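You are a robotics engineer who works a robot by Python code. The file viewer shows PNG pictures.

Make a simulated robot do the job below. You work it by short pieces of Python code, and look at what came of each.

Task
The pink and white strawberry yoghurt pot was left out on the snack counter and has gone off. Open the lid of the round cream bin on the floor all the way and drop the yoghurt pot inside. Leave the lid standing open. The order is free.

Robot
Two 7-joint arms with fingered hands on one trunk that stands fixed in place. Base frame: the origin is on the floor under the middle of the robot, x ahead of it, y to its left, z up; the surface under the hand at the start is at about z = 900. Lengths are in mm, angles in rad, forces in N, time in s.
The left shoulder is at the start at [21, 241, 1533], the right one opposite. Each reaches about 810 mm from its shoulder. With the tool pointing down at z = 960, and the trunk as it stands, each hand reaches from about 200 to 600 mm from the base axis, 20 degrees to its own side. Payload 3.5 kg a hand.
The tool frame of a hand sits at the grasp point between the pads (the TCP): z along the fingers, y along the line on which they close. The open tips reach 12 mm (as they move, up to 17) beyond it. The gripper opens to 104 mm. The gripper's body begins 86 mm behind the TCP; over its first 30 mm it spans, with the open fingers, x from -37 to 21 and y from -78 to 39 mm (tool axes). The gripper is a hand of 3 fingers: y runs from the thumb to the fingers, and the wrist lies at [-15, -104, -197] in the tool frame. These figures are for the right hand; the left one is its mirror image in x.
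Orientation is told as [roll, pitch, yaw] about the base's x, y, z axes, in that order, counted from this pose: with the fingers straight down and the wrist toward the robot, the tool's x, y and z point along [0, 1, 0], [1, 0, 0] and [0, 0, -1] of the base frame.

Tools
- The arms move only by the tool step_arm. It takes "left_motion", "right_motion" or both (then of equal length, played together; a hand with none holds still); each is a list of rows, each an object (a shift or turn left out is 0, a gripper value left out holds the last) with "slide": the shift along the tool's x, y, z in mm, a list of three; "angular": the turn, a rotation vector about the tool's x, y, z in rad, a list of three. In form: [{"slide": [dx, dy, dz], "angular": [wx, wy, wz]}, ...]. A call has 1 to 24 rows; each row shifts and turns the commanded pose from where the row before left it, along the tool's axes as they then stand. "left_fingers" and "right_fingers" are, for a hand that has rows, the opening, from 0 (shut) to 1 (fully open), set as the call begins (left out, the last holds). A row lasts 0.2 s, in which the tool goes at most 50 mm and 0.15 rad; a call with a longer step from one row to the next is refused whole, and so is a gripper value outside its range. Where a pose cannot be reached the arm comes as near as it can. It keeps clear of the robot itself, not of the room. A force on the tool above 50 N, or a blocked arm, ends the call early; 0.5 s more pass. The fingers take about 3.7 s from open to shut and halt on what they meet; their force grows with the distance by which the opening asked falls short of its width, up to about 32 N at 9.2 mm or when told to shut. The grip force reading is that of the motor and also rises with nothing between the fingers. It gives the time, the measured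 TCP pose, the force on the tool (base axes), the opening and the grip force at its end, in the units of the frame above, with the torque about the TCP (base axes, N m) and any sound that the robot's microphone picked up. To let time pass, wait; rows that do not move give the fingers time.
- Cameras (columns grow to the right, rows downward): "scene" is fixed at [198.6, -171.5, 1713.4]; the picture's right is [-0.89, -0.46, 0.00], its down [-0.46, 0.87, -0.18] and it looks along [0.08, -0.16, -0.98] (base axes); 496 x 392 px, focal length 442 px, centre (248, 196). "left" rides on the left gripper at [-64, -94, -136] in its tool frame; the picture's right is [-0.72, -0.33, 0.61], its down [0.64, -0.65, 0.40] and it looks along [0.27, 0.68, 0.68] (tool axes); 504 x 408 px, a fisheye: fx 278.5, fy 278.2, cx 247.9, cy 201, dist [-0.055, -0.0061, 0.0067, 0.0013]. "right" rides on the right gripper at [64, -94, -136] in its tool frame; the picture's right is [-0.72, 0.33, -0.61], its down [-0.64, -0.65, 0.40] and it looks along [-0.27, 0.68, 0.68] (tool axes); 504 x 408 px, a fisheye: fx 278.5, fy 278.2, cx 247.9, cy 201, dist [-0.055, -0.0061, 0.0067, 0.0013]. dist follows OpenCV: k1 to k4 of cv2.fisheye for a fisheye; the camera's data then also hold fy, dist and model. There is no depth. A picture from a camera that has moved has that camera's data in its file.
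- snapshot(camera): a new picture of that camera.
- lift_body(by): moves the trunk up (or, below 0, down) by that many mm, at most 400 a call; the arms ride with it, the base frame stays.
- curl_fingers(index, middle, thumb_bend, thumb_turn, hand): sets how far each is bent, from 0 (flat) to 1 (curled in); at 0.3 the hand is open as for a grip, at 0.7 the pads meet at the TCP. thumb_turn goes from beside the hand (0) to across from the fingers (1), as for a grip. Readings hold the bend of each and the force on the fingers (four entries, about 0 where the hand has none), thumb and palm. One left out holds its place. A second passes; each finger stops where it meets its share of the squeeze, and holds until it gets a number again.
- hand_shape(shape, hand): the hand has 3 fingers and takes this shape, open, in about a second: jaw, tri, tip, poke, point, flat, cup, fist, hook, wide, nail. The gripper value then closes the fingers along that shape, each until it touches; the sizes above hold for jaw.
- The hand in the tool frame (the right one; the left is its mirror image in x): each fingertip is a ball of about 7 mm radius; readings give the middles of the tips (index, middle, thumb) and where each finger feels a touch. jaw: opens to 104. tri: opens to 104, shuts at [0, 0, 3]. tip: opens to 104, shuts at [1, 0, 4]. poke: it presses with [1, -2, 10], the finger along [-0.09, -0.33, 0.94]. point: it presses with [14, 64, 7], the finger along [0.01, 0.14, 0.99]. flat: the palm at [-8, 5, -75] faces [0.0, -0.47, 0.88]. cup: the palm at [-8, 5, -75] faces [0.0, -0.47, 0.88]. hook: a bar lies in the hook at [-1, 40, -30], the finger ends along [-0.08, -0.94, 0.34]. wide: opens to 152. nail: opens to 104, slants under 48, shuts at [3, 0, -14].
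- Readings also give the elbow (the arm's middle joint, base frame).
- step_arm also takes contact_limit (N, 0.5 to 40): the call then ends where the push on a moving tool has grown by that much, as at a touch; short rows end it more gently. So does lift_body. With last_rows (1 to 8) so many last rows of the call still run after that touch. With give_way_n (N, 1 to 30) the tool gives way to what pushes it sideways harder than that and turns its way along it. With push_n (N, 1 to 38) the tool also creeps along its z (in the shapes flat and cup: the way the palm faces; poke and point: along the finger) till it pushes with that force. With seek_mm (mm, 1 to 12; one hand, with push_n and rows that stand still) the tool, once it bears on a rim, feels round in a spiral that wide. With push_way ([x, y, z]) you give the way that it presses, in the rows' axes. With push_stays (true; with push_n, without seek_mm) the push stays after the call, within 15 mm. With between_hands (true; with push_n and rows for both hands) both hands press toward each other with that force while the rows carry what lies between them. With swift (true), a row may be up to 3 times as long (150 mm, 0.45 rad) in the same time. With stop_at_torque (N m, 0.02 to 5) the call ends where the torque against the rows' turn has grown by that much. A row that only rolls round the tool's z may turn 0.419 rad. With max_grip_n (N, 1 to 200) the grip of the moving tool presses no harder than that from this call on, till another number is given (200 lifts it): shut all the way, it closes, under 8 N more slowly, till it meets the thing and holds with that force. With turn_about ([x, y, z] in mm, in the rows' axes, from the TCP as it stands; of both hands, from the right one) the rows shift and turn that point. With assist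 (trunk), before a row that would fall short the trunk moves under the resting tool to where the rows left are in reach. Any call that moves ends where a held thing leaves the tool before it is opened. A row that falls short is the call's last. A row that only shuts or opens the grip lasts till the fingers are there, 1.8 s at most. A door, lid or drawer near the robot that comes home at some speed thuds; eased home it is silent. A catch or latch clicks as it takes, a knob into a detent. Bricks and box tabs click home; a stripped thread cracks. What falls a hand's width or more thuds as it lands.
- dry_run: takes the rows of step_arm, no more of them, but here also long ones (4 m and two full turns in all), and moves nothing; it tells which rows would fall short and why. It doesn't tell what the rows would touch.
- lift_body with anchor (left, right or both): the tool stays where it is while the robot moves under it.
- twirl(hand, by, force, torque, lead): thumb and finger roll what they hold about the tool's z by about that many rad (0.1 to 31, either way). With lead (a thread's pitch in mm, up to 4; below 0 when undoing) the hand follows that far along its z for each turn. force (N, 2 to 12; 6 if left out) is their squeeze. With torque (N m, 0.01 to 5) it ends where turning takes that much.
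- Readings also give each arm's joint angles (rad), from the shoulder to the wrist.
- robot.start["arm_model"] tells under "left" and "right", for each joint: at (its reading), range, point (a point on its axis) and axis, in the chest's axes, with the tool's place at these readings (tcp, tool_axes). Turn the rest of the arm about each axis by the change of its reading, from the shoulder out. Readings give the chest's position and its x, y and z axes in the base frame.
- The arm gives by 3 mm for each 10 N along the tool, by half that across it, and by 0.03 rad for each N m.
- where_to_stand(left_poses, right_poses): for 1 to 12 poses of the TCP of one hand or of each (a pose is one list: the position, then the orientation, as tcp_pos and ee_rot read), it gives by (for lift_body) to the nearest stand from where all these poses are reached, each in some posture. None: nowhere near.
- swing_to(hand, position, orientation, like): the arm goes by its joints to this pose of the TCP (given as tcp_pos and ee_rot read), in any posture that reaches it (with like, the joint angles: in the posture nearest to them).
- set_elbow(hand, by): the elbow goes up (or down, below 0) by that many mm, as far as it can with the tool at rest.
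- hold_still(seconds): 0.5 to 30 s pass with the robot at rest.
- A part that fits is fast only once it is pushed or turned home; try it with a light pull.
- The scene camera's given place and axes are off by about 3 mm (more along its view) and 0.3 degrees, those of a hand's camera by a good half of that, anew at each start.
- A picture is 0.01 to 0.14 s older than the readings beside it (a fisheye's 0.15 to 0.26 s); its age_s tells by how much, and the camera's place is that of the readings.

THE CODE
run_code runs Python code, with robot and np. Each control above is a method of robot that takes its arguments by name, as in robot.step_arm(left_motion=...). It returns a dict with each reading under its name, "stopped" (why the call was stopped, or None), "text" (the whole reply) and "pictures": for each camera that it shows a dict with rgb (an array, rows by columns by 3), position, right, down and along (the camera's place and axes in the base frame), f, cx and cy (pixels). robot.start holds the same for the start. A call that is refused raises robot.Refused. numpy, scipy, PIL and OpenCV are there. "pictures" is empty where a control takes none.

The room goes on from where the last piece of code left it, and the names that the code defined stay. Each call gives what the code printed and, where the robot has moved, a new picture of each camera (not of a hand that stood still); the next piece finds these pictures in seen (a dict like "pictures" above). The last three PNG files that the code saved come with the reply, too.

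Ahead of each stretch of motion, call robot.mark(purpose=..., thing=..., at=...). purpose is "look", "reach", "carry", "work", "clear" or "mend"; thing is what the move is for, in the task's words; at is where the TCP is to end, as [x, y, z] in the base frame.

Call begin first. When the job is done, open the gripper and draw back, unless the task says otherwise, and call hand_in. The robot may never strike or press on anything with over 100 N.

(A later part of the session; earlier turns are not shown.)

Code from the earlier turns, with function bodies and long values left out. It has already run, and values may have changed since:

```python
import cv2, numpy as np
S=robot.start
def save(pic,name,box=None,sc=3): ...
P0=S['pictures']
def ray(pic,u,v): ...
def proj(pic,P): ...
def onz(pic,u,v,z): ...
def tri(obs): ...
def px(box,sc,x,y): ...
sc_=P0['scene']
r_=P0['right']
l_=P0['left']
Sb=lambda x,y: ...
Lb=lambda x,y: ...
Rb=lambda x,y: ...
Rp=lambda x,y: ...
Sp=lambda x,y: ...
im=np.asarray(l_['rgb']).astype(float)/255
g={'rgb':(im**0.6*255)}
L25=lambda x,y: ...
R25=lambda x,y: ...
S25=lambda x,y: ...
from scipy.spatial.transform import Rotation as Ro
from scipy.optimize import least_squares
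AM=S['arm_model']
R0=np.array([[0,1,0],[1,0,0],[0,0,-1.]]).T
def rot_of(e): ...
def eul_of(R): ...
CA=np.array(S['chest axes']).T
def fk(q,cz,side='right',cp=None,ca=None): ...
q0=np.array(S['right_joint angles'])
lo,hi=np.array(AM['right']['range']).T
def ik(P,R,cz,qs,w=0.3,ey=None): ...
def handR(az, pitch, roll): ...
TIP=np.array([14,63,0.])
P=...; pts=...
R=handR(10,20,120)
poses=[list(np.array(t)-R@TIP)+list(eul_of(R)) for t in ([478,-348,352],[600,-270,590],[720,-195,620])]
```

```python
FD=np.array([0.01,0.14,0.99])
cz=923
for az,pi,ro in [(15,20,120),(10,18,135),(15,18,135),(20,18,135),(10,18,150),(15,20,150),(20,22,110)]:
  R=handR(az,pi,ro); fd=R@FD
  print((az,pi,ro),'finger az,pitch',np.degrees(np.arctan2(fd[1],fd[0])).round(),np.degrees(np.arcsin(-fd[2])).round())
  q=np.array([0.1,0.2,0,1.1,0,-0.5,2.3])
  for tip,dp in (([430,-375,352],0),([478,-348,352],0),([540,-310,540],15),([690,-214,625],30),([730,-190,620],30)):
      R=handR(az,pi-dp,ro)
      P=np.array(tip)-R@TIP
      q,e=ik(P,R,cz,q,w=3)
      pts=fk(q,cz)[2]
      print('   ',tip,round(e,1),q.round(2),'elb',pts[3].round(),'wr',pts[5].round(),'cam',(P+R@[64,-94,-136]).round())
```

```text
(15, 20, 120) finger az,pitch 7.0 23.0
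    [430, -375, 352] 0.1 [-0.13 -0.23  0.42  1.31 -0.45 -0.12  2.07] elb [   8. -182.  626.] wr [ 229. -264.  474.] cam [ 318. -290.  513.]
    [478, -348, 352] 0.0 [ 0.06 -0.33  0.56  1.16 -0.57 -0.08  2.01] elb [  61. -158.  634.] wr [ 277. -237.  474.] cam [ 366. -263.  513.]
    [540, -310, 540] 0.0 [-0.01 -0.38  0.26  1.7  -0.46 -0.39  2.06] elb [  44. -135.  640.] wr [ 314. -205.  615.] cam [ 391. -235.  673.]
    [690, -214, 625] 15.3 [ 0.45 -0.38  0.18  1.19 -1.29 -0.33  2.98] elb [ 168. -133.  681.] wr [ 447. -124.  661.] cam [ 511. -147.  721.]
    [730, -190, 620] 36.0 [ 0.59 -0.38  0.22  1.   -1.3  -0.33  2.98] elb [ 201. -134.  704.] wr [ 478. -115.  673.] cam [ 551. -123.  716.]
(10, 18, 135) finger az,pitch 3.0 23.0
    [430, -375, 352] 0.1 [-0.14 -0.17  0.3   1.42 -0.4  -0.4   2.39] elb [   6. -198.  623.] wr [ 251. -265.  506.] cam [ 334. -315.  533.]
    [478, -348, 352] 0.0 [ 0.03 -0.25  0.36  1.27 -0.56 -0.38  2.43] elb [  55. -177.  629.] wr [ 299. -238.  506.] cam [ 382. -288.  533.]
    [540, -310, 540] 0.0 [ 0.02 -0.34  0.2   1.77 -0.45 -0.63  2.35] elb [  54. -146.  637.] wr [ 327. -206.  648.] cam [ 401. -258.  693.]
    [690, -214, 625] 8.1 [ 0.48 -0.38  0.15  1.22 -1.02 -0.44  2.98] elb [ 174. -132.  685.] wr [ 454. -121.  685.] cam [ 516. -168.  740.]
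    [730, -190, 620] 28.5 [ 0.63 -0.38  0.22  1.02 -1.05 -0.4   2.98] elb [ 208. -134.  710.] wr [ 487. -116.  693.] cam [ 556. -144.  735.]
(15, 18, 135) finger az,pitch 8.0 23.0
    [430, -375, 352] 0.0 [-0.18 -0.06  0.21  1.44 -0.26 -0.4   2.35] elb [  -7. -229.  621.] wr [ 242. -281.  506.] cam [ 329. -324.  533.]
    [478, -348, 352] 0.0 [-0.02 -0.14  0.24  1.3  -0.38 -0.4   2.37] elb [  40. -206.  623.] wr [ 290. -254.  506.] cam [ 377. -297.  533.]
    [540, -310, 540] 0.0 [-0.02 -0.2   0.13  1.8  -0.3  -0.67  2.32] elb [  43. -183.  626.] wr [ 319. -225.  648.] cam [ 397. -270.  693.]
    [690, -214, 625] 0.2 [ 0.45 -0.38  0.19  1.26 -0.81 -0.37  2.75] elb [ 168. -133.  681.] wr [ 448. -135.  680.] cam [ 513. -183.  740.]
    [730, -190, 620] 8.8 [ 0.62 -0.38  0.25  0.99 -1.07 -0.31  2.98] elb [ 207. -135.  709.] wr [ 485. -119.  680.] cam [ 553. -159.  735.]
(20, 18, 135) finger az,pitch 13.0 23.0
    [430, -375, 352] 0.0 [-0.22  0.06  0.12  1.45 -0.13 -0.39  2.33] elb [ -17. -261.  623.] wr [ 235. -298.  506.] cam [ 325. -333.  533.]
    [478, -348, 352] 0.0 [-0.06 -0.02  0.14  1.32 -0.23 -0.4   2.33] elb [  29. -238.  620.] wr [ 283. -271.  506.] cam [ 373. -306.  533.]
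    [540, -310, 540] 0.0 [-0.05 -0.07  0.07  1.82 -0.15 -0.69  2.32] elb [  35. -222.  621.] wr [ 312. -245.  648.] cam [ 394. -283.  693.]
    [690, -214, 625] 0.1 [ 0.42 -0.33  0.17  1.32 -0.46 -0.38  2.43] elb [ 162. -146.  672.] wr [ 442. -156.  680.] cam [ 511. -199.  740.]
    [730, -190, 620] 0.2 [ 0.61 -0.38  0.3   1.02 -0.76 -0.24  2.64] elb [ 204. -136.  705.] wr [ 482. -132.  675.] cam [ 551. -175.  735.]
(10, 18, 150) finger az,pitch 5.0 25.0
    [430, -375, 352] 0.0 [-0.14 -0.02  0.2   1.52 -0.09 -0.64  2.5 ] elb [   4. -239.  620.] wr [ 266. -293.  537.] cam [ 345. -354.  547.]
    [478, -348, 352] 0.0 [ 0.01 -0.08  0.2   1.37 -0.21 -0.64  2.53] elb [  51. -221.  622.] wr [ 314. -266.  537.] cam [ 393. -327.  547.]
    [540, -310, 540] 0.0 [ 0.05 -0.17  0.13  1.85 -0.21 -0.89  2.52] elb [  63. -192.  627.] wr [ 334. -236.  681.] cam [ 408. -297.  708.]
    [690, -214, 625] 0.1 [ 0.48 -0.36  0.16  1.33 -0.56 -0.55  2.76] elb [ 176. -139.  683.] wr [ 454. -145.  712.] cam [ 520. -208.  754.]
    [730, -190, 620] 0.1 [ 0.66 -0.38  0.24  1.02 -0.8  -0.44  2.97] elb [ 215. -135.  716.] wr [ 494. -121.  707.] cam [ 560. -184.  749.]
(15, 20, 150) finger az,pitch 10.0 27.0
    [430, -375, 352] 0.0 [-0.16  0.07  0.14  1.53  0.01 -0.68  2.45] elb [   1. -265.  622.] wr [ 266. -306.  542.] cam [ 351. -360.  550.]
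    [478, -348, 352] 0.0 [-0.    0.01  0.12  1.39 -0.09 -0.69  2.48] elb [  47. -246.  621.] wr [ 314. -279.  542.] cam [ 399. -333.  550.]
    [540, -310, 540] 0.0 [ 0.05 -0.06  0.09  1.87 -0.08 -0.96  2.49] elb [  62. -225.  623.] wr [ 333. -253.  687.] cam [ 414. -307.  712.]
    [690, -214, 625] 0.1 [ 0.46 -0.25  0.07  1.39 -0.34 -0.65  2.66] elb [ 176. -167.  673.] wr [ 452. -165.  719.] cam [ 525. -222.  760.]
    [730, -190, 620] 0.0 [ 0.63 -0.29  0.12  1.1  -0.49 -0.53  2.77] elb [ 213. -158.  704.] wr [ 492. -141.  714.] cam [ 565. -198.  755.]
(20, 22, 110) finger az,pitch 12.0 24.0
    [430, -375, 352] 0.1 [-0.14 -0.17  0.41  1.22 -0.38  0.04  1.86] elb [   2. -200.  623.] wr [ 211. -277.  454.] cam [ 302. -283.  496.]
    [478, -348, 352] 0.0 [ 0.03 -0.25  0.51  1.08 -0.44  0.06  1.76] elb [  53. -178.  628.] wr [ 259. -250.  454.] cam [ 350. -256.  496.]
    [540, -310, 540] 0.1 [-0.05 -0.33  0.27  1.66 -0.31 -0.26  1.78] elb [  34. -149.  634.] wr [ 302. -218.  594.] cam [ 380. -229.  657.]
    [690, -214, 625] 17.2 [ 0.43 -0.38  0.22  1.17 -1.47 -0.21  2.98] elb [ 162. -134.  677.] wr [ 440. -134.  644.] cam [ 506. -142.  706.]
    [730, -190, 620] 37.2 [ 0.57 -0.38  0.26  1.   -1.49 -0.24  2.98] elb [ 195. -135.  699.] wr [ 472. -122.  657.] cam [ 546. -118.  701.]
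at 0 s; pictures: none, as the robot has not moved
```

```python
RL=handR(22,15,145)
tip_pre=np.array([402,-372,360.])
Ppre=tip_pre-RL@TIP+[0,0,600]
q1,e=ik(Ppre,RL,1532.8,np.array([-0.2,0.2,0.1,1.5,0,-0.5,2.4]),w=3)
print(Ppre,eul_of(RL),q1,e)
HP=np.array([[6,66,8],[-11,66,8],[0,-66,8],[64,-94,-136]])
for s in np.linspace(0,1,11):
    P,R,pts=fk(q0+(q1-q0)*s,1532.8)
    print(round(s,1),'tcp',P.round(),'elb',pts[3].round(),'wr',pts[5].round(),(P+HP@R.T).round().tolist())
```

```text
[ 394.625 -323.638 1002.092] [ 1.134  0.913 -1.541] [-0.316  0.205  0.041  1.553  0.109 -0.427  2.424] 0.010823319498863
0.0 tcp [ 311. -467. 1128.] elb [  57. -540. 1555.] wr [ 206. -483. 1325.] [[377.0, -461.0, 1120.0], [377.0, -478.0, 1120.0], [245.0, -467.0, 1120.0], [217.0, -403.0, 1264.0]]
0.1 tcp [ 331. -445. 1116.] elb [  40. -542. 1514.] wr [ 210. -473. 1303.] [[397.0, -448.0, 1112.0], [395.0, -465.0, 1110.0], [266.0, -434.0, 1105.0], [237.0, -388.0, 1255.0]]
0.2 tcp [ 349. -426. 1106.] elb [  24. -537. 1472.] wr [ 214. -462. 1281.] [[415.0, -440.0, 1105.0], [410.0, -455.0, 1100.0], [288.0, -403.0, 1094.0], [256.0, -377.0, 1249.0]]
0.3 tcp [ 367. -411. 1098.] elb [  10. -526. 1432.] wr [ 217. -451. 1260.] [[429.0, -434.0, 1097.0], [422.0, -448.0, 1090.0], [311.0, -377.0, 1088.0], [274.0, -369.0, 1244.0]]
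0.4 tcp [ 381. -398. 1091.] elb [  -4. -508. 1394.] wr [ 220. -438. 1240.] [[439.0, -431.0, 1087.0], [431.0, -442.0, 1077.0], [332.0, -354.0, 1085.0], [289.0, -365.0, 1239.0]]
0.5 tcp [ 393. -388. 1082.] elb [ -16. -485. 1358.] wr [ 221. -424. 1221.] [[445.0, -429.0, 1074.0], [435.0, -437.0, 1062.0], [352.0, -336.0, 1083.0], [301.0, -365.0, 1233.0]]
0.6 tcp [ 401. -379. 1072.] elb [ -26. -456. 1325.] wr [ 221. -409. 1202.] [[445.0, -426.0, 1057.0], [435.0, -430.0, 1044.0], [369.0, -322.0, 1082.0], [310.0, -367.0, 1223.0]]
0.7 tcp [ 405. -370. 1059.] elb [ -33. -423. 1297.] wr [ 220. -392. 1182.] [[442.0, -421.0, 1035.0], [431.0, -420.0, 1022.0], [383.0, -311.0, 1079.0], [314.0, -370.0, 1211.0]]
0.8 tcp [ 405. -359. 1042.] elb [ -39. -386. 1274.] wr [ 217. -372. 1163.] [[433.0, -410.0, 1010.0], [423.0, -405.0, 997.0], [393.0, -301.0, 1073.0], [313.0, -371.0, 1194.0]]
0.9 tcp [ 402. -344. 1023.] elb [ -43. -345. 1256.] wr [ 214. -348. 1145.] [[421.0, -392.0, 981.0], [412.0, -383.0, 970.0], [399.0, -292.0, 1064.0], [309.0, -368.0, 1172.0]]
1.0 tcp [ 395. -324. 1002.] elb [ -45. -303. 1244.] wr [ 209. -320. 1127.] [[406.0, -365.0, 951.0], [398.0, -353.0, 942.0], [401.0, -280.0, 1052.0], [300.0, -360.0, 1147.0]]
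at 0 s; pictures: none, as the robot has not moved
```

```python
def show(r,keys=('right_tcp_pos','right_ee_rot','right_contact_force','right_moment','right_gripper_width','right_gripper_force','right_finger forces','right_fingertips','right_joint angles','right_elbow','left_tcp_pos','left_contact_force','chest position','chest axes')):
    print('stopped:',r['stopped'])
    for k in keys:
        if k in r: print(k,r[k])
robot.mark(purpose="reach",thing="lid of the round cream bin",at=[float(v) for v in (Ppre-[0,0,600])])
r=robot.swing_to(hand='right',position=[float(v) for v in Ppre],orientation=[float(v) for v in eul_of(RL)],like=[float(v) for v in q1])
print(r['text'])
if r['stopped'] is None:
    r=robot.hand_shape(shape='point',hand='right'); show(r)
```

```text
t: 3.2
left_tcp_pos: [281.6, -27.2, 1074.5]
left_ee_rot: [0.0, 0.002, 0.0]
left_contact_force: [-0.7, -0.1, 0.2]
left_moment: [0.01, -0.02, -0.02]
left_gripper_width: 103.5
left_gripper_force: 0.1
left_shape: jaw
left_bend: [0.3, 0.3, 0.3, 0.97]
left_finger forces: [0.0, 0.0, 0.0, 0.0, 0.1, 0.1]
left_fingertips: [[-6.6, 57.8, 3.4], [11.3, 59.0, 4.7], [-0.8, -58.4, 1.9]]
left_joint angles: [0.169, 0.112, -1.197, 1.847, -0.405, -1.56, 1.169]
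left_elbow: [81.7, 249.4, 1238.1]
right_tcp_pos: [395.5, -324.1, 1003.1]
right_ee_rot: [1.133, 0.912, -1.542]
right_contact_force: [-0.4, 0.2, -0.6]
right_moment: [0.01, 0.01, 0.03]
right_gripper_width: 103.6
right_gripper_force: 0.1
right_shape: jaw
right_bend: [0.3, 0.3, 0.3, 0.97]
right_finger forces: [0.0, 0.0, 0.0, 0.1, 0.0, 0.0]
right_fingertips: [[5.3, 57.9, 3.1], [-10.9, 59.3, 4.8], [0.0, -59.0, 2.3]]
right_joint angles: [-0.316, 0.18, 0.068, 1.553, 0.147, -0.429, 2.354]
right_elbow: [-43.8, -295.6, 1244.4]
trunk travel left (down, up): [-627.0, 127.0]
chest position: [0.7, 0.3, 1532.5]
chest axes: [[1.0, 0.0, -0.0035], [0.0, 1.0, 0.0], [0.0035, 0.0, 1.0]]
stopped: None
right_tcp_pos [395.4, -324.3, 1003.3]
right_ee_rot [1.132, 0.911, -1.539]
right_contact_force [0.7, 0.8, -0.4]
right_moment [-0.01, 0.01, 0.01]
right_gripper_width 0.1
right_gripper_force 0.2
right_finger forces [0.0, 0.0, 0.1, 0.0, 0.0, 0.0]
right_fingertips [[12.9, 63.4, 1.7], [-10.1, -8.2, -51.6], [17.3, 33.5, -26.4]]
right_joint angles [-0.316, 0.182, 0.068, 1.555, 0.147, -0.431, 2.353]
right_elbow [-45.1, -296.9, 1243.5]
left_tcp_pos [281.6, -27.1, 1074.4]
left_contact_force [1.7, 1.3, 0.6]
chest position [0.6, 0.3, 1532.5]
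chest axes [[1.0, 0.0, -0.0035], [0.0, 1.0, 0.0], [0.0035, 0.0, 1.0]]
at 5 s; pictures: scene, right
```

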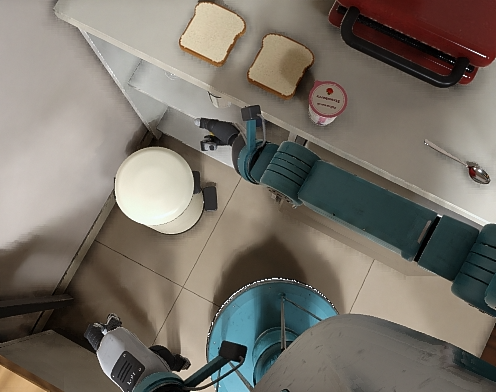

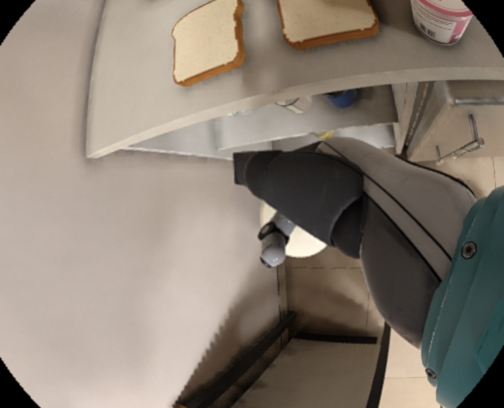

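```python
P1=dict(seen); r1=r
save(P1['right'],'a.png',(380,0,504,180),6)
save(P1['scene'],'b.png',(180,60,400,230),5)
print('handle top',tri([(P1['right'],483,141),S25(795,420),R25(178,895)]))
print('handle bottom',tri([(P1['right'],436,162),S25(738,518)]))
print('door top corner',tri([(P1['right'],452,100),S25(768,390),R25(205,868)]))
for u,v in [(412,15),(414,22),(422,35),(435,42),(447,45),(457,42)]:
    print(onz(P1['right'],u,v,900))
```

```text
handle top (array([ 177.345, -421.231,  846.096]), [21.918809397372844, 8.307291717955769, 14.029208212429278])
handle bottom (array([ 173.455, -407.458,  464.21 ]), [2.244280424072978, 2.2442804240729037])
door top corner (array([ 205.723, -445.491,  835.667]), [4.3449476073861355, 0.2751162613951607, 4.074811565323561])
[ 239.657 -526.322  900.   ]
[ 240.765 -517.052  900.   ]
[ 237.684 -500.454  900.   ]
[ 226.144 -491.577  900.   ]
[ 213.675 -487.773  900.   ]
[ 200.4   -491.166  900.   ]
at 5 s; pictures: a.png, b.png
```

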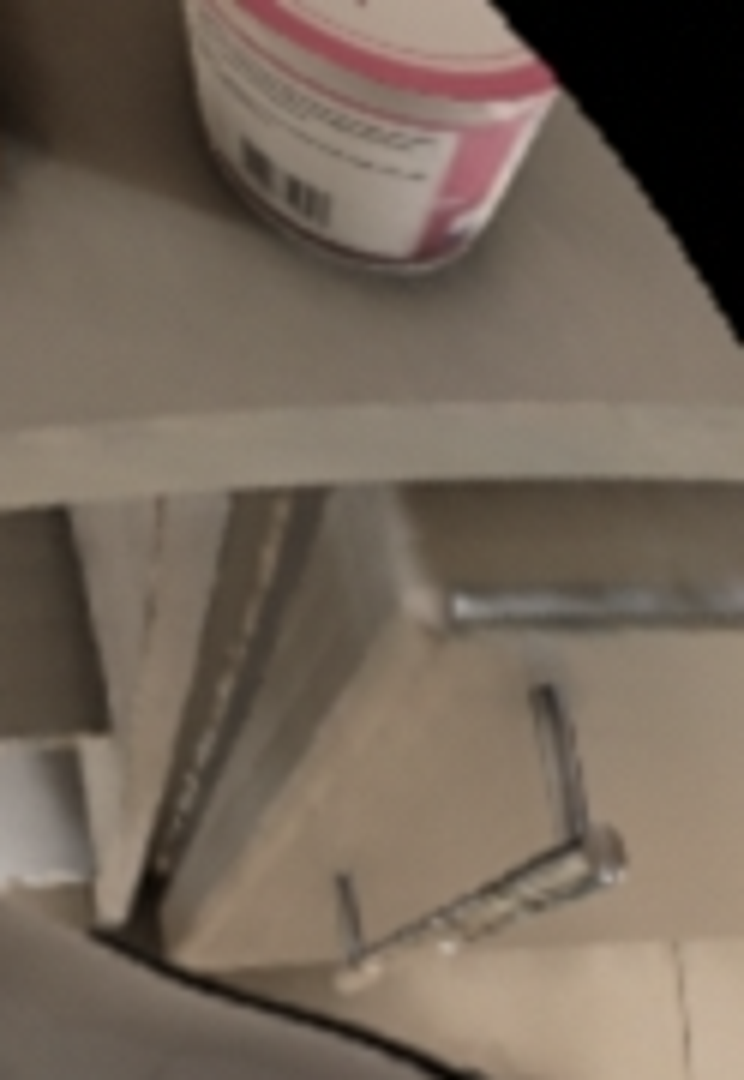

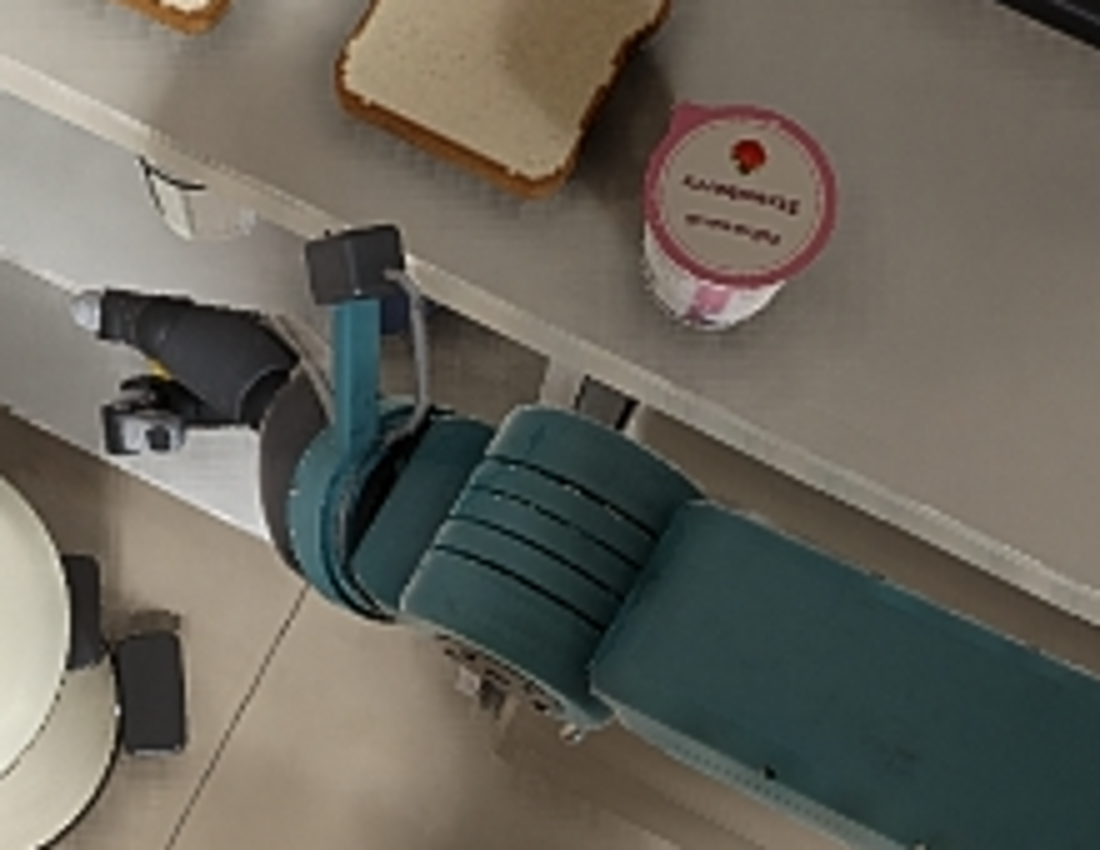

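```python
R1=lambda x,y:(P1['right'],)+px((380,0),6,x,y)
S1=lambda x,y:(P1['scene'],)+px((180,60),5,x,y)
print('handle top',tri([R1(605,855),S25(795,420)]))
print('handle bot',tri([R1(342,985),S25(738,518)]))
print('handle top0',tri([R1(605,855),R25(122,855)]))
for z in (700,750,800): print(z,onz(*R1(605,855),z),onz(*S25(795,420),z))
print('wrist outer',onz(*S1(520,407),1160),onz(*S1(700,500),1175),'cam outer',onz(*S1(395,228),1160),onz(*S1(310,238),1150))
rim=[S1(646,195),S1(668,252),S1(735,286),S1(800,268),S1(836,200),S1(810,130),S1(755,106),
     Rp(112,705),Rp(160,595),Rp(280,551),Rp(380,582),Rp(467,740),Rp(420,845),Rp(170,835),
     R1(235,0),R1(330,62),R1(430,95),R1(520,97)]
def f(p): return [np.hypot(*(onz(*o,p[2])[:2]-p[:2]))-p[3] for o in rim]
s=least_squares(f,[215,-515,970,35]);print('rim',s.x,s.fun.round(1))
```

```text
handle top (array([ 181.938, -410.243,  861.525]), [15.487738106343098, 15.487738106343135])
handle bot (array([ 174.616, -403.454,  479.833]), [3.5494329108382523, 3.549432910838251])
handle top0 (array([ 176.536, -398.269,  829.827]), [2.2854050676675937, 2.2854050676676296])
700 [ 127.349 -417.17   700.   ] [ 171.154 -473.072  700.   ]
750 [ 146.698 -410.673  750.   ] [ 172.508 -458.193  750.   ]
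800 [ 166.047 -404.177  800.   ] [ 173.862 -443.314  800.   ]
wrist outer [ 238.461 -347.771 1160.   ] [ 186.316 -342.193 1175.   ] cam outer [ 289.931 -376.487 1160.   ] [ 310.551 -367.086 1150.   ]
rim [ 216.308 -510.768  972.04    34.313] [-0.7 -2.6 -3.6 -3.  -0.3  3.8  3.5  2.8  2.1  0.4 -1.3 -3.5 -2.6  2.
  0.5  1.2  1.   0.6]
at 5 s; pictures: none, as the robot has not moved
```

```python
r=robot.lift_body(by=-400); show(r)
```

```text
stopped: None
right_tcp_pos [394.8, -323.7, 602.5]
right_ee_rot [1.133, 0.911, -1.541]
right_contact_force [-0.8, 0.6, -0.2]
right_moment [-0.01, 0.01, -0.01]
right_gripper_width 0.1
right_gripper_force 0.1
right_finger forces [0.1, 0.1, 0.0, 0.1, 0.0, 0.1]
right_fingertips [[12.7, 58.4, 3.4], [-10.0, -6.8, -57.7], [18.1, 29.7, -27.3]]
right_joint angles [-0.339, 0.168, 0.101, 1.7, 0.168, -0.367, 2.335]
right_elbow [-36.0, -293.5, 860.6]
left_tcp_pos [261.4, -27.4, 635.9]
left_contact_force [0.1, -0.1, -0.4]
chest position [69.4, -0.4, 1133.8]
chest axes [[0.9812, 0.0, -0.1929], [0.0, 1.0, 0.0], [0.1929, 0.0, 0.9812]]
at 10 s; pictures: scene, right, left
```

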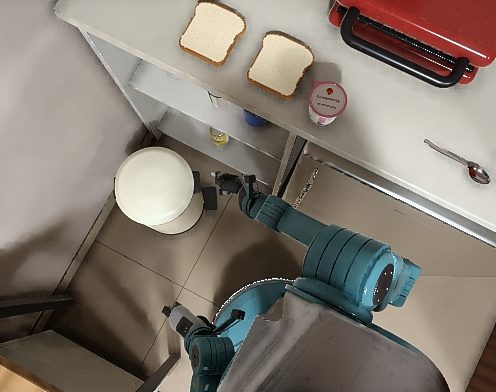

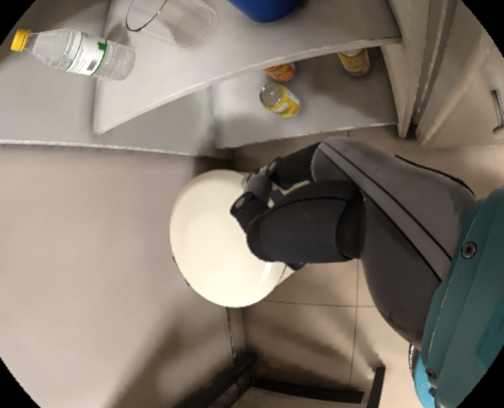

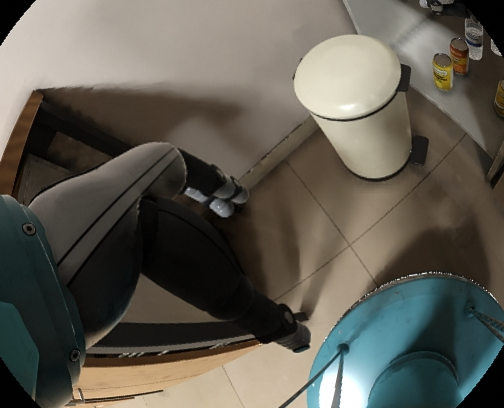

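```python
P2=dict(seen); r2=r
print(r['text'])
save(P2['left'],'a.png',(280,20,440,190),7)
save(P2['right'],'b.png',(155,155,315,320),7)
save(P2['scene'],'c.png',(100,125,280,250),7)
```

```text
t: 10.2
left_tcp_pos: [261.4, -27.4, 635.9]
left_ee_rot: [-0.002, 0.166, 0.001]
left_contact_force: [0.1, -0.1, -0.4]
left_moment: [-0.01, 0.03, 0.01]
left_gripper_width: 103.5
left_gripper_force: 0.0
left_shape: jaw
left_bend: [0.3, 0.3, 0.3, 0.97]
left_finger forces: [0.1, 0.0, 0.0, 0.0, 0.0, 0.0]
left_fingertips: [[-6.6, 57.8, 3.4], [11.3, 59.0, 4.7], [-0.8, -58.4, 1.9]]
left_joint angles: [0.171, 0.115, -1.203, 1.868, -0.426, -1.569, 1.169]
left_elbow: [93.4, 248.1, 828.0]
right_tcp_pos: [394.8, -323.7, 602.5]
right_ee_rot: [1.133, 0.911, -1.541]
right_contact_force: [-0.8, 0.6, -0.2]
right_moment: [-0.01, 0.01, -0.01]
right_gripper_width: 0.1
right_gripper_force: 0.1
right_shape: point
right_bend: [0.29, 1.0, 0.98, 0.87]
right_finger forces: [0.1, 0.1, 0.0, 0.1, 0.0, 0.1]
right_fingertips: [[12.7, 58.4, 3.4], [-10.0, -6.8, -57.7], [18.1, 29.7, -27.3]]
right_joint angles: [-0.339, 0.168, 0.101, 1.7, 0.168, -0.367, 2.335]
right_elbow: [-36.0, -293.5, 860.6]
trunk travel left (down, up): [-227.0, 527.0]
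chest position: [69.4, -0.4, 1133.8]
chest axes: [[0.9812, 0.0, -0.1929], [0.0, 1.0, 0.0], [0.1929, 0.0, 0.9812]]
the left hand was carried 21.0 mm aside
at 10 s; pictures: a.png, b.png, c.png
```

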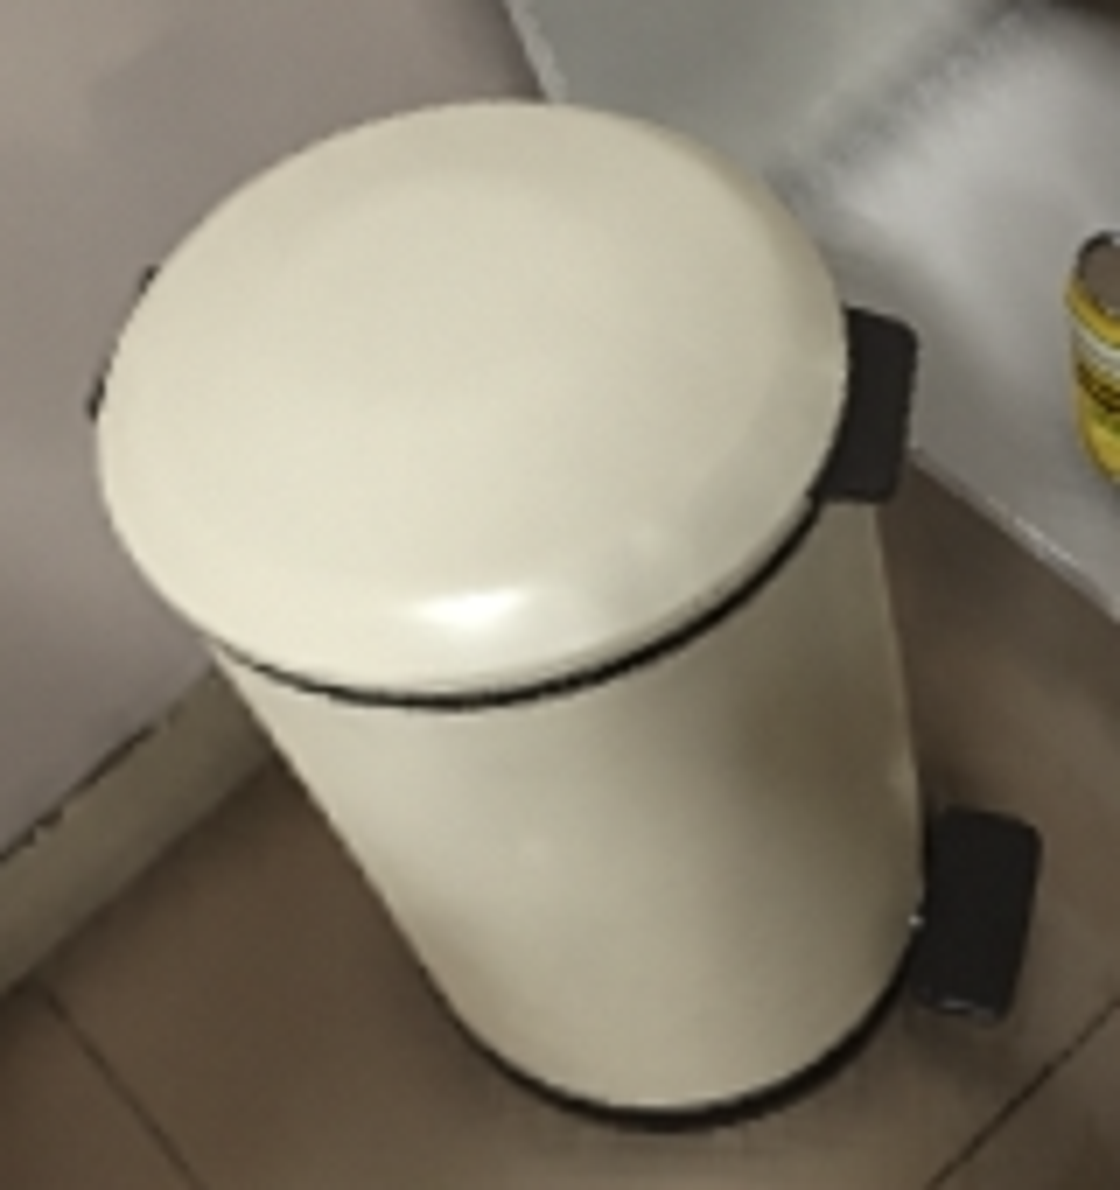

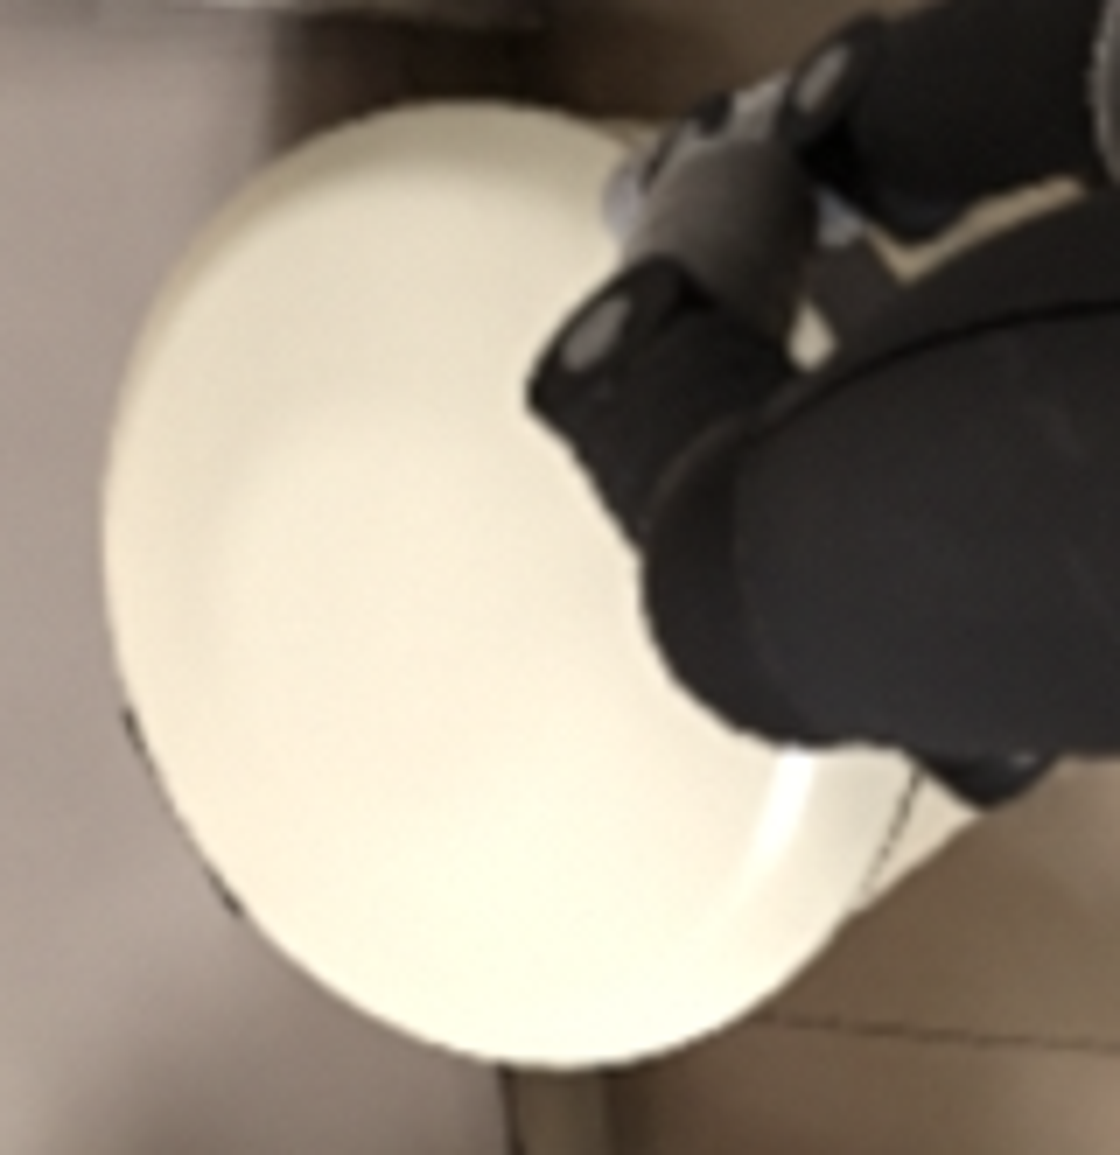

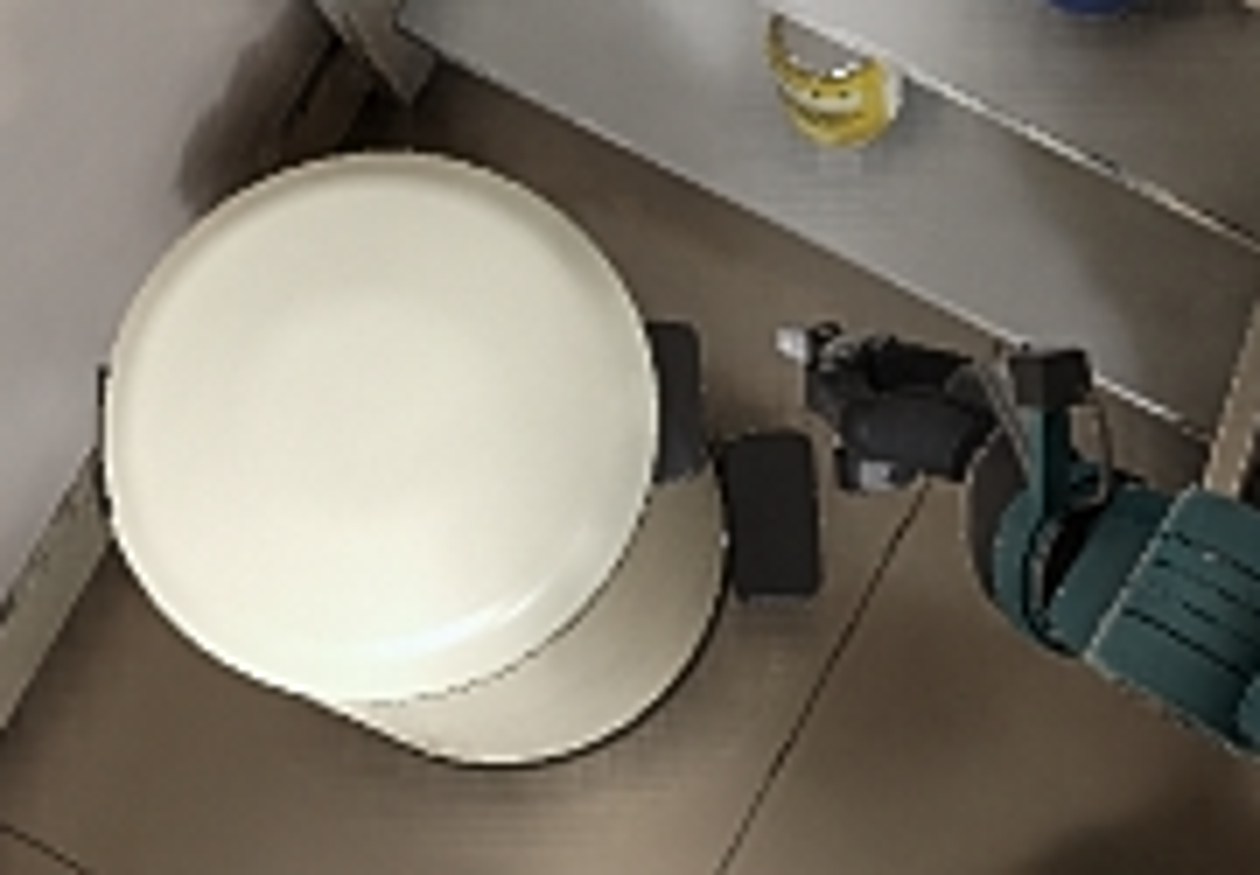

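```python
def corr(pic,c):
    p=dict(pic); M=np.stack([pic['right'],pic['down'],pic['along']],1)
    M2=M@Ro.from_rotvec(c[:3]).as_matrix()
    p['right'],p['down'],p['along']=M2.T; p['position']=np.array(pic['position'])+M@c[3:]
    return p
for PP in (P0,P1,P2):
    for k in PP: PP[k]['name']=k
L2=lambda x,y:(P2['left'],)+px((280,20),7,x,y)
R2=lambda x,y:(P2['right'],)+px((155,155),7,x,y)
S2=lambda x,y:(P2['scene'],)+px((100,125),7,x,y)
def tipw(r,i=0,side='right'): return np.array(r[side+'_tcp_pos'])+rot_of(r[side+'_ee_rot'])@np.array(r[side+'_fingertips'][i])
known=[(tipw(r2),S2(795,343)),(tipw(r2),R2(640,200))]
print('tip',tipw(r2),proj(P2['scene'],tipw(r2)),S2(795,343)[1:],proj(P2['right'],tipw(r2)),R2(640,200)[1:],proj(P2['left'],tipw(r2)))
free={'tabA':[Sb(699,323),Lb(680,375),Rb(444,690),L2(920,322)],
      'tabB':[Sb(702,476),Lb(650,512),Rb(297,665),L2(895,497)],
      'hA':[Sb(99,368),Lb(200,268),Rb(510,120),L2(147,266),R2(120,710)],
      'hB':[Sb(101,512),Lb(161,386),Rb(370,90),L2(85,408),R2(232,918)],
      'tile':[L25(988,738),R25(58,586),S25(458,718),(P2['left'],349.5,244.5),(P2['right'],357,305.5)],
      'pedA':[Sb(814,432),Lb(724,598),Rb(382,876),L2(1048,820)],
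      'pedB':[Sb(820,593),Lb(686,740),Rb(235,855),L2(1005,1010)]}
rimo=[L2(235,655),L2(320,692),L2(440,705),L2(560,688),L2(680,636),L2(770,565),L2(812,505),R2(915,780),R2(870,885),Sb(400,703),Sb(500,672),Sb(590,600),Sb(640,525),Lb(300,617),Lb(400,638),Lb(520,603),Lb(580,553)]
baso=[L2(470,1040),L2(560,1110),L2(670,1135),L2(790,1102),L2(880,1025),Sb(420,755),Sb(510,770),Sb(620,740),Sb(705,645),Lb(350,785),Lb(450,816),Lb(560,775)]
names=list(free)
def unpack(p): return {'scene':p[0:6],'left':p[6:12],'right':p[12:18]}
def f(p):
    C=unpack(p);e=[]
    for k,(a,t) in {'scene':(.0052,3),'left':(.003,1.8),'right':(.003,1.8)}.items():
        e+=list(C[k][:3]/a*.5)+list(C[k][3:]/t*.5)
    for X,(pic,u,v) in known: e+=list((proj(corr(pic,C[pic['name']]),X)[0]-[u,v])*(1 if pic['name']=='scene' else .3))
    for i,n in enumerate(names):
        X=p[23+3*i:26+3*i]
        for pic,u,v in free[n]: e+=list(proj(corr(pic,C[pic['name']]),X)[0]-[u,v])
        if n=='tile': e.append(X[2])
    for pic,u,v in rimo:
        X=onz(corr(pic,C[pic['name']]),u,v,p[20]); e.append((np.hypot(*(X[:2]-p[18:20]))-p[21])/3.)
    for pic,u,v in baso:
        X=onz(corr(pic,C[pic['name']]),u,v,0); e.append((np.hypot(*(X[:2]-p[18:20]))-p[22])/4.)
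    return np.array(e)
p0=np.concatenate([np.zeros(18),[585,-281,360,120,120]]+[tri(free[n])[0] for n in names])
s=least_squares(f,p0,x_scale=np.concatenate([np.tile([.003]*3+[2]*3,3),np.ones(len(p0)-18)*3]))
CC=unpack(s.x);print(CC,'rms',s.fun.std(),abs(s.fun).max())
print('bin',s.x[18:23])
cov=np.linalg.inv(s.jac.T@s.jac)*.25; sd=np.sqrt(np.diag(cov))
for i,n in enumerate(names): print(n,s.x[23+3*i:26+3*i].round(1),sd[23+3*i:26+3*i].round(1))
def f2(p): return [np.hypot(*(onz(corr(o[0],CC[o[0]['name']]),o[1],o[2],p[2])[:2]-p[:2]))-p[3] for o in rim]
s2=least_squares(f2,[215,-515,970,35]);print('pot rim',s2.x,s2.fun.round(1))
```

```text
tip [ 404.563 -367.174  562.524] [[213.505 174.925]] (213.07142857142856, 173.5) [[250.887 185.513]] (245.92857142857144, 183.07142857142858) [[424.899   2.527]]
{'scene': array([-0.004, -0.   , -0.003,  1.037,  0.234, -0.932]), 'left': array([-0.003,  0.003, -0.   , -0.999,  0.081, -1.146]), 'right': array([-0.004,  0.002, -0.002,  2.522,  1.198,  1.351])} rms 0.29627275894054905 1.110075968060265
bin [ 589.105 -280.124  343.316  123.858  122.343]
tabA [ 485.  -387.7  355.8] [1.7 1.3 3.2]
tabB [ 450.  -329.5  352.3] [1.6 1.3 3.3]
hA [ 714.1 -245.7  356.9] [2.3 0.9 2.6]
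hB [ 676.2 -187.7  359.4] [2.1 1.  2.5]
tile [398.1 -19.9   0. ] [1.3 1.3 0.5]
pedA [ 462.9 -412.1   54.1] [2.1 2.  6.2]
pedB [ 419.2 -337.3   44. ] [2.  1.8 6.8]
pot rim [ 215.592 -515.415  962.937   34.962] [-0.3 -0.6 -1.1 -1.6 -1.3  1.   0.3  0.2 -0.1 -0.   0.   0.   0.3  0.7
 -1.5  0.3  1.4  2.3]
at 10 s; pictures: none, as the robot has not moved
```

```python
def cp(o): return (corr(o[0],CC[o[0]['name']]),)+tuple(o[1:])
Rn=rot_of(r2['right_ee_rot']);Pn=np.array(r2['right_tcp_pos'])
for i in range(3):
    X=tipw(r2,i); print(i,(proj(corr(P2['right'],CC['right']),X)[0]+.5-[155,155])*7,(proj(corr(P2['scene'],CC['scene']),X)[0]+.5-[100,125])*7,proj(corr(P2['left'],CC['left']),X)[0])
o,d=ray(*cp(R2(600,345)))
for t in (140,150,160,170):
    X=o+d*t; print(t,Rn.T@(X-Pn),(proj(corr(P2['scene'],CC['scene']),X)[0]+.5-[100,125])*7)
def chest(th):
    c,s_=np.cos(th),np.sin(th)
    return np.array([-0.7+363*s_,0,777.6+363*c]),np.array([[c,0,s_],[0,1,0],[-s_,0,c]])
def ik2(P,R,ch,qs,w=3):
    def f(q):
        p,r,pts=fk(q,0,cp=ch[0],ca=ch[1])
        return np.concatenate([(p-P),300*Ro.from_matrix(r@R.T).as_rotvec(),w*(q-qs)])
    s=least_squares(f,np.clip(qs,lo+.03,hi-.03),bounds=(lo+.02,hi-.02))
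    return s.x,np.linalg.norm(s.fun[:6])
TIP=np.array([12.7,58.4,3.4])
BC=np.array([589.,-280.,0]);U=np.array([-0.840,-0.5425,0]);Z=np.array([0,0,1.]);H=BC-U*120+Z*350
def arc(a,rr=255,n=-12):
    a=np.radians(a); return H+(rr*np.cos(a)-n*np.sin(a))*U+(rr*np.sin(a)+n*np.cos(a))*Z
ql=np.array(r2['left_joint angles'])
for th in (0.6,0.7):
  ch=chest(th); Pl,Rl,pl=fk(ql,0,'left',ch[0],ch[1]); print('th',th,'by',ch[0][2]-1133.8,'left sh',pl[1].round(),'elb',pl[3].round(),'wr',pl[5].round(),'tcp',Pl.round())
  for az,pi,ro in [(22,15,145),(22,22,155),(18,27,160)]:
    print((az,pi,ro)); q=np.array(r2['right_joint angles'])
    for tip,dp in ((arc(0,290,100),0),(arc(0,290,-22),0),(arc(0,255,-22),0),(arc(30),5),(arc(60),12),(arc(90),20),(arc(108),25)):
      R=handR(az,pi-dp,ro);P=tip-R@TIP
      q,e=ik2(P,R,ch,q); pts=fk(q,0,cp=ch[0],ca=ch[1])[2]
      print('   ',tip.round(),round(e,1),q.round(2),'elb',pts[3].round(),'wr',pts[5].round(),'cam',(P+R@[64,-94,-136]).round())
```

```text
0 [648.967 198.562] [796.615 340.08 ] [424.577   2.741]
1 [1111.641  598.413] [900.93  469.328] [449.903  -3.087]
2 [712.376 202.794] [846.956 357.004] [435.417  -9.754]
140 [ 24.982  -1.787 -37.461] [843.577 371.845]
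150 [ 22.384   4.864 -30.459] [831.947 371.075]
160 [ 19.787  11.514 -23.458] [820.498 370.317]
170 [ 17.19   18.165 -16.456] [809.225 369.57 ]
th 0.6 by -56.60317178778678 left sh [ 221.  240. 1066.] elb [104. 249. 786.] wr [204. -12. 767.] tcp [185. -28. 545.]
(22, 15, 145)
    [ 446. -372.  450.] 0.0 [-0.07  0.19  0.07  1.52  0.19 -0.05  2.35] elb [  59. -298.  817.] wr [ 251. -326.  615.] cam [ 341. -366.  635.]
    [ 446. -372.  328.] 0.5 [ 0.45  0.17 -0.08  0.43  0.1   0.54  2.45] elb [ 203. -289.  767.] wr [ 251. -326.  494.] cam [ 341. -366.  513.]
    [ 476. -353.  328.] 0.0 [ 0.5   0.13 -0.06  0.41  0.1   0.49  2.41] elb [ 221. -278.  765.] wr [ 281. -307.  493.] cam [ 371. -347.  513.]
    [ 499. -338.  467.] 0.1 [ 0.02  0.12  0.05  1.54  0.09 -0.06  2.4 ] elb [  80. -278.  800.] wr [ 291. -297.  617.] cam [ 380. -337.  643.]
    [ 574. -290.  565.] 0.0 [ 0.06  0.01  0.04  1.85  0.03 -0.3   2.39] elb [  89. -244.  793.] wr [ 350. -255.  693.] cam [ 435. -297.  726.]
    [ 680. -221.  605.] 0.0 [ 0.33 -0.18  0.01  1.7  -0.08 -0.29  2.36] elb [ 170. -188.  772.] wr [ 441. -192.  705.] cam [ 521. -236.  747.]
    [ 746. -178.  596.] 0.0 [ 0.56 -0.28  0.07  1.36 -0.13 -0.1   2.33] elb [ 239. -158.  775.] wr [ 501. -152.  677.] cam [ 577. -198.  724.]
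(22, 22, 155)
    [ 446. -372.  450.] 0.0 [-0.07  0.23  0.09  1.68  0.29 -0.4   2.39] elb [  62. -312.  818.] wr [ 286. -336.  651.] cam [ 375. -382.  650.]
    [ 446. -372.  328.] 0.2 [ 0.3   0.27 -0.18  0.88  0.31  0.07  2.48] elb [ 161. -317.  779.] wr [ 286. -336.  529.] cam [ 375. -382.  528.]
    [ 476. -353.  328.] 0.0 [ 0.36  0.21 -0.14  0.87  0.28  0.02  2.44] elb [ 177. -300.  772.] wr [ 315. -317.  529.] cam [ 405. -363.  528.]
    [ 499. -338.  467.] 0.1 [ 0.03  0.19  0.03  1.69  0.2  -0.41  2.49] elb [  84. -300.  802.] wr [ 323. -308.  656.] cam [ 412. -354.  661.]
    [ 574. -290.  565.] 0.0 [ 0.1   0.09  0.02  1.97  0.11 -0.65  2.52] elb [ 103. -270.  788.] wr [ 377. -268.  733.] cam [ 466. -314.  746.]
    [ 680. -221.  605.] 0.0 [ 0.38 -0.08 -0.04  1.82 -0.02 -0.65  2.53] elb [ 184. -216.  766.] wr [ 463. -208.  748.] cam [ 549. -255.  770.]
    [ 746. -178.  596.] 0.0 [ 0.58 -0.18 -0.04  1.52 -0.1  -0.46  2.54] elb [ 243. -186.  769.] wr [ 519. -169.  721.] cam [ 603. -217.  749.]
(18, 27, 160)
    [ 446. -372.  450.] 0.0 [-0.02  0.16  0.15  1.75  0.25 -0.63  2.46] elb [  72. -292.  807.] wr [ 313. -329.  669.] cam [ 396. -384.  657.]
    [ 446. -372.  328.] 0.1 [ 0.28  0.2  -0.03  1.02  0.34 -0.19  2.42] elb [ 155. -301.  776.] wr [ 313. -329.  547.] cam [ 396. -384.  535.]
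    [ 476. -353.  328.] 0.0 [ 0.35  0.14  0.02  0.99  0.25 -0.23  2.41] elb [ 175. -282.  769.] wr [ 342. -310.  547.] cam [ 426. -365.  535.]
    [ 499. -338.  467.] 0.1 [ 0.08  0.09  0.11  1.75  0.18 -0.64  2.48] elb [  95. -272.  792.] wr [ 348. -301.  675.] cam [ 432. -356.  668.]
    [ 574. -290.  565.] 0.0 [ 0.17 -0.01  0.07  2.01  0.08 -0.87  2.53] elb [ 122. -241.  780.] wr [ 400. -260.  755.] cam [ 484. -315.  756.]
    [ 680. -221.  605.] 0.0 [ 0.44 -0.16 -0.    1.85 -0.08 -0.84  2.57] elb [ 202. -193.  767.] wr [ 482. -200.  772.] cam [ 566. -254.  782.]
    [ 746. -178.  596.] 0.0 [ 0.62 -0.24  0.    1.55 -0.17 -0.64  2.62] elb [ 257. -169.  774.] wr [ 535. -161.  747.] cam [ 618. -216.  762.]
th 0.7 by -78.5622860157307 left sh [ 248.  240. 1042.] elb [105. 249. 776.] wr [202. -12. 747.] tcp [161. -28. 528.]
(22, 15, 145)
    [ 446. -372.  450.] 0.0 [-0.1   0.18  0.1   1.65  0.19 -0.06  2.35] elb [  57. -298.  815.] wr [ 251. -326.  615.] cam [ 341. -366.  635.]
    [ 446. -372.  328.] 0.2 [ 0.31  0.18 -0.04  0.81  0.14  0.39  2.41] elb [ 162. -295.  757.] wr [ 251. -326.  494.] cam [ 341. -366.  513.]
    [ 476. -353.  328.] 0.0 [ 0.36  0.14 -0.02  0.83  0.13  0.32  2.37] elb [ 175. -282.  751.] wr [ 281. -307.  493.] cam [ 371. -347.  513.]
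    [ 499. -338.  467.] 0.1 [-0.    0.11  0.07  1.68  0.12 -0.09  2.37] elb [  76. -277.  796.] wr [ 291. -297.  618.] cam [ 380. -337.  643.]
    [ 574. -290.  565.] 0.0 [ 0.04 -0.    0.05  1.99  0.06 -0.33  2.36] elb [  87. -241.  786.] wr [ 350. -255.  693.] cam [ 435. -297.  726.]
    [ 680. -221.  605.] 0.0 [ 0.32 -0.19 -0.    1.87 -0.06 -0.35  2.32] elb [ 167. -183.  756.] wr [ 441. -192.  705.] cam [ 521. -236.  747.]
    [ 746. -178.  596.] 0.0 [ 0.54 -0.3   0.03  1.56 -0.11 -0.18  2.31] elb [ 231. -153.  753.] wr [ 501. -152.  677.] cam [ 577. -198.  724.]
(22, 22, 155)
    [ 446. -372.  450.] 0.0 [-0.09  0.23  0.12  1.81  0.29 -0.4   2.41] elb [  61. -313.  816.] wr [ 286. -336.  651.] cam [ 375. -382.  650.]
    [ 446. -372.  328.] 0.1 [ 0.23  0.27 -0.1   1.11  0.32 -0.    2.43] elb [ 143. -318.  769.] wr [ 286. -336.  529.] cam [ 375. -382.  528.]
    [ 476. -353.  328.] 0.0 [ 0.29  0.2  -0.06  1.11  0.27 -0.07  2.4 ] elb [ 157. -300.  760.] wr [ 315. -317.  529.] cam [ 405. -363.  528.]
    [ 499. -338.  467.] 0.1 [ 0.01  0.18  0.07  1.83  0.22 -0.43  2.45] elb [  81. -296.  796.] wr [ 323. -308.  656.] cam [ 412. -354.  661.]
    [ 574. -290.  565.] 0.0 [ 0.1   0.07  0.05  2.11  0.13 -0.68  2.48] elb [ 101. -264.  779.] wr [ 377. -268.  733.] cam [ 466. -314.  746.]
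    [ 680. -221.  605.] 0.0 [ 0.39 -0.1  -0.04  1.98 -0.02 -0.71  2.49] elb [ 183. -209.  748.] wr [ 463. -208.  748.] cam [ 549. -255.  770.]
    [ 746. -178.  596.] 0.0 [ 0.58 -0.2  -0.05  1.7  -0.09 -0.54  2.5 ] elb [ 240. -180.  746.] wr [ 519. -169.  721.] cam [ 603. -217.  749.]
(18, 27, 160)
    [ 446. -372.  450.] 0.0 [-0.04  0.16  0.17  1.88  0.26 -0.65  2.48] elb [  70. -294.  803.] wr [ 313. -329.  669.] cam [ 396. -384.  657.]
    [ 446. -372.  328.] 0.1 [ 0.23  0.19  0.03  1.23  0.31 -0.25  2.42] elb [ 140. -299.  765.] wr [ 313. -329.  547.] cam [ 396. -384.  535.]
    [ 476. -353.  328.] 0.0 [ 0.3   0.12  0.06  1.22  0.23 -0.31  2.42] elb [ 158. -280.  756.] wr [ 342. -310.  547.] cam [ 426. -365.  535.]
    [ 499. -338.  467.] 0.1 [ 0.06  0.09  0.13  1.9   0.19 -0.67  2.48] elb [  92. -271.  785.] wr [ 348. -301.  675.] cam [ 432. -356.  668.]
    [ 574. -290.  565.] 0.0 [ 0.17 -0.01  0.08  2.16  0.09 -0.91  2.53] elb [ 121. -239.  768.] wr [ 400. -260.  755.] cam [ 484. -315.  756.]
    [ 680. -221.  605.] 0.0 [ 0.45 -0.17 -0.02  2.01 -0.08 -0.91  2.56] elb [ 203. -190.  747.] wr [ 482. -200.  772.] cam [ 566. -254.  782.]
    [ 746. -178.  596.] 0.0 [ 0.63 -0.25 -0.03  1.73 -0.17 -0.73  2.6 ] elb [ 255. -165.  749.] wr [ 535. -161.  747.] cam [ 618. -216.  762.]
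at 10 s; pictures: none, as the robot has not moved
```

```python
robot.mark(purpose="reach",thing="lid of the round cream bin",at=[478.,-325.,375.])
r=robot.lift_body(by=-72); print(r['text'])
```

```text
t: 11.6
left_tcp_pos: [254.1, -27.8, 555.5]
left_ee_rot: [0.001, 0.211, -0.001]
left_contact_force: [0.0, -1.1, 0.0]
left_moment: [-0.02, -0.01, -0.03]
left_gripper_width: 103.5
left_gripper_force: 0.2
left_shape: jaw
left_bend: [0.3, 0.3, 0.3, 0.97]
left_finger forces: [0.0, 0.1, 0.0, 0.0, 0.0, 0.0]
left_fingertips: [[-6.6, 57.8, 3.4], [11.3, 59.0, 4.7], [-0.8, -58.4, 1.9]]
left_joint angles: [0.304, 0.155, -1.34, 1.881, -0.36, -1.632, 1.306]
left_elbow: [132.2, 259.7, 755.9]
right_tcp_pos: [393.6, -323.9, 531.7]
right_ee_rot: [1.133, 0.912, -1.538]
right_contact_force: [0.2, -0.3, -0.9]
right_moment: [-0.02, -0.01, -0.01]
right_gripper_width: 0.1
right_gripper_force: 0.0
right_shape: point
right_bend: [0.29, 1.0, 0.98, 0.87]
right_finger forces: [0.0, 0.1, 0.0, 0.1, 0.1, 0.1]
right_fingertips: [[12.7, 58.4, 3.4], [-10.0, -6.8, -57.7], [18.1, 29.7, -27.3]]
right_joint angles: [-0.284, -0.077, 0.34, 1.744, 0.602, -0.436, 1.653]
right_elbow: [-21.6, -227.8, 785.1]
trunk travel left (down, up): [-155.0, 599.0]
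chest position: [96.4, 0.8, 1060.8]
chest axes: [[0.9624, 0.0, -0.2716], [0.0, 1.0, 0.0], [0.2716, 0.0, 0.9624]]
at 12 s; pictures: scene, right, left
```

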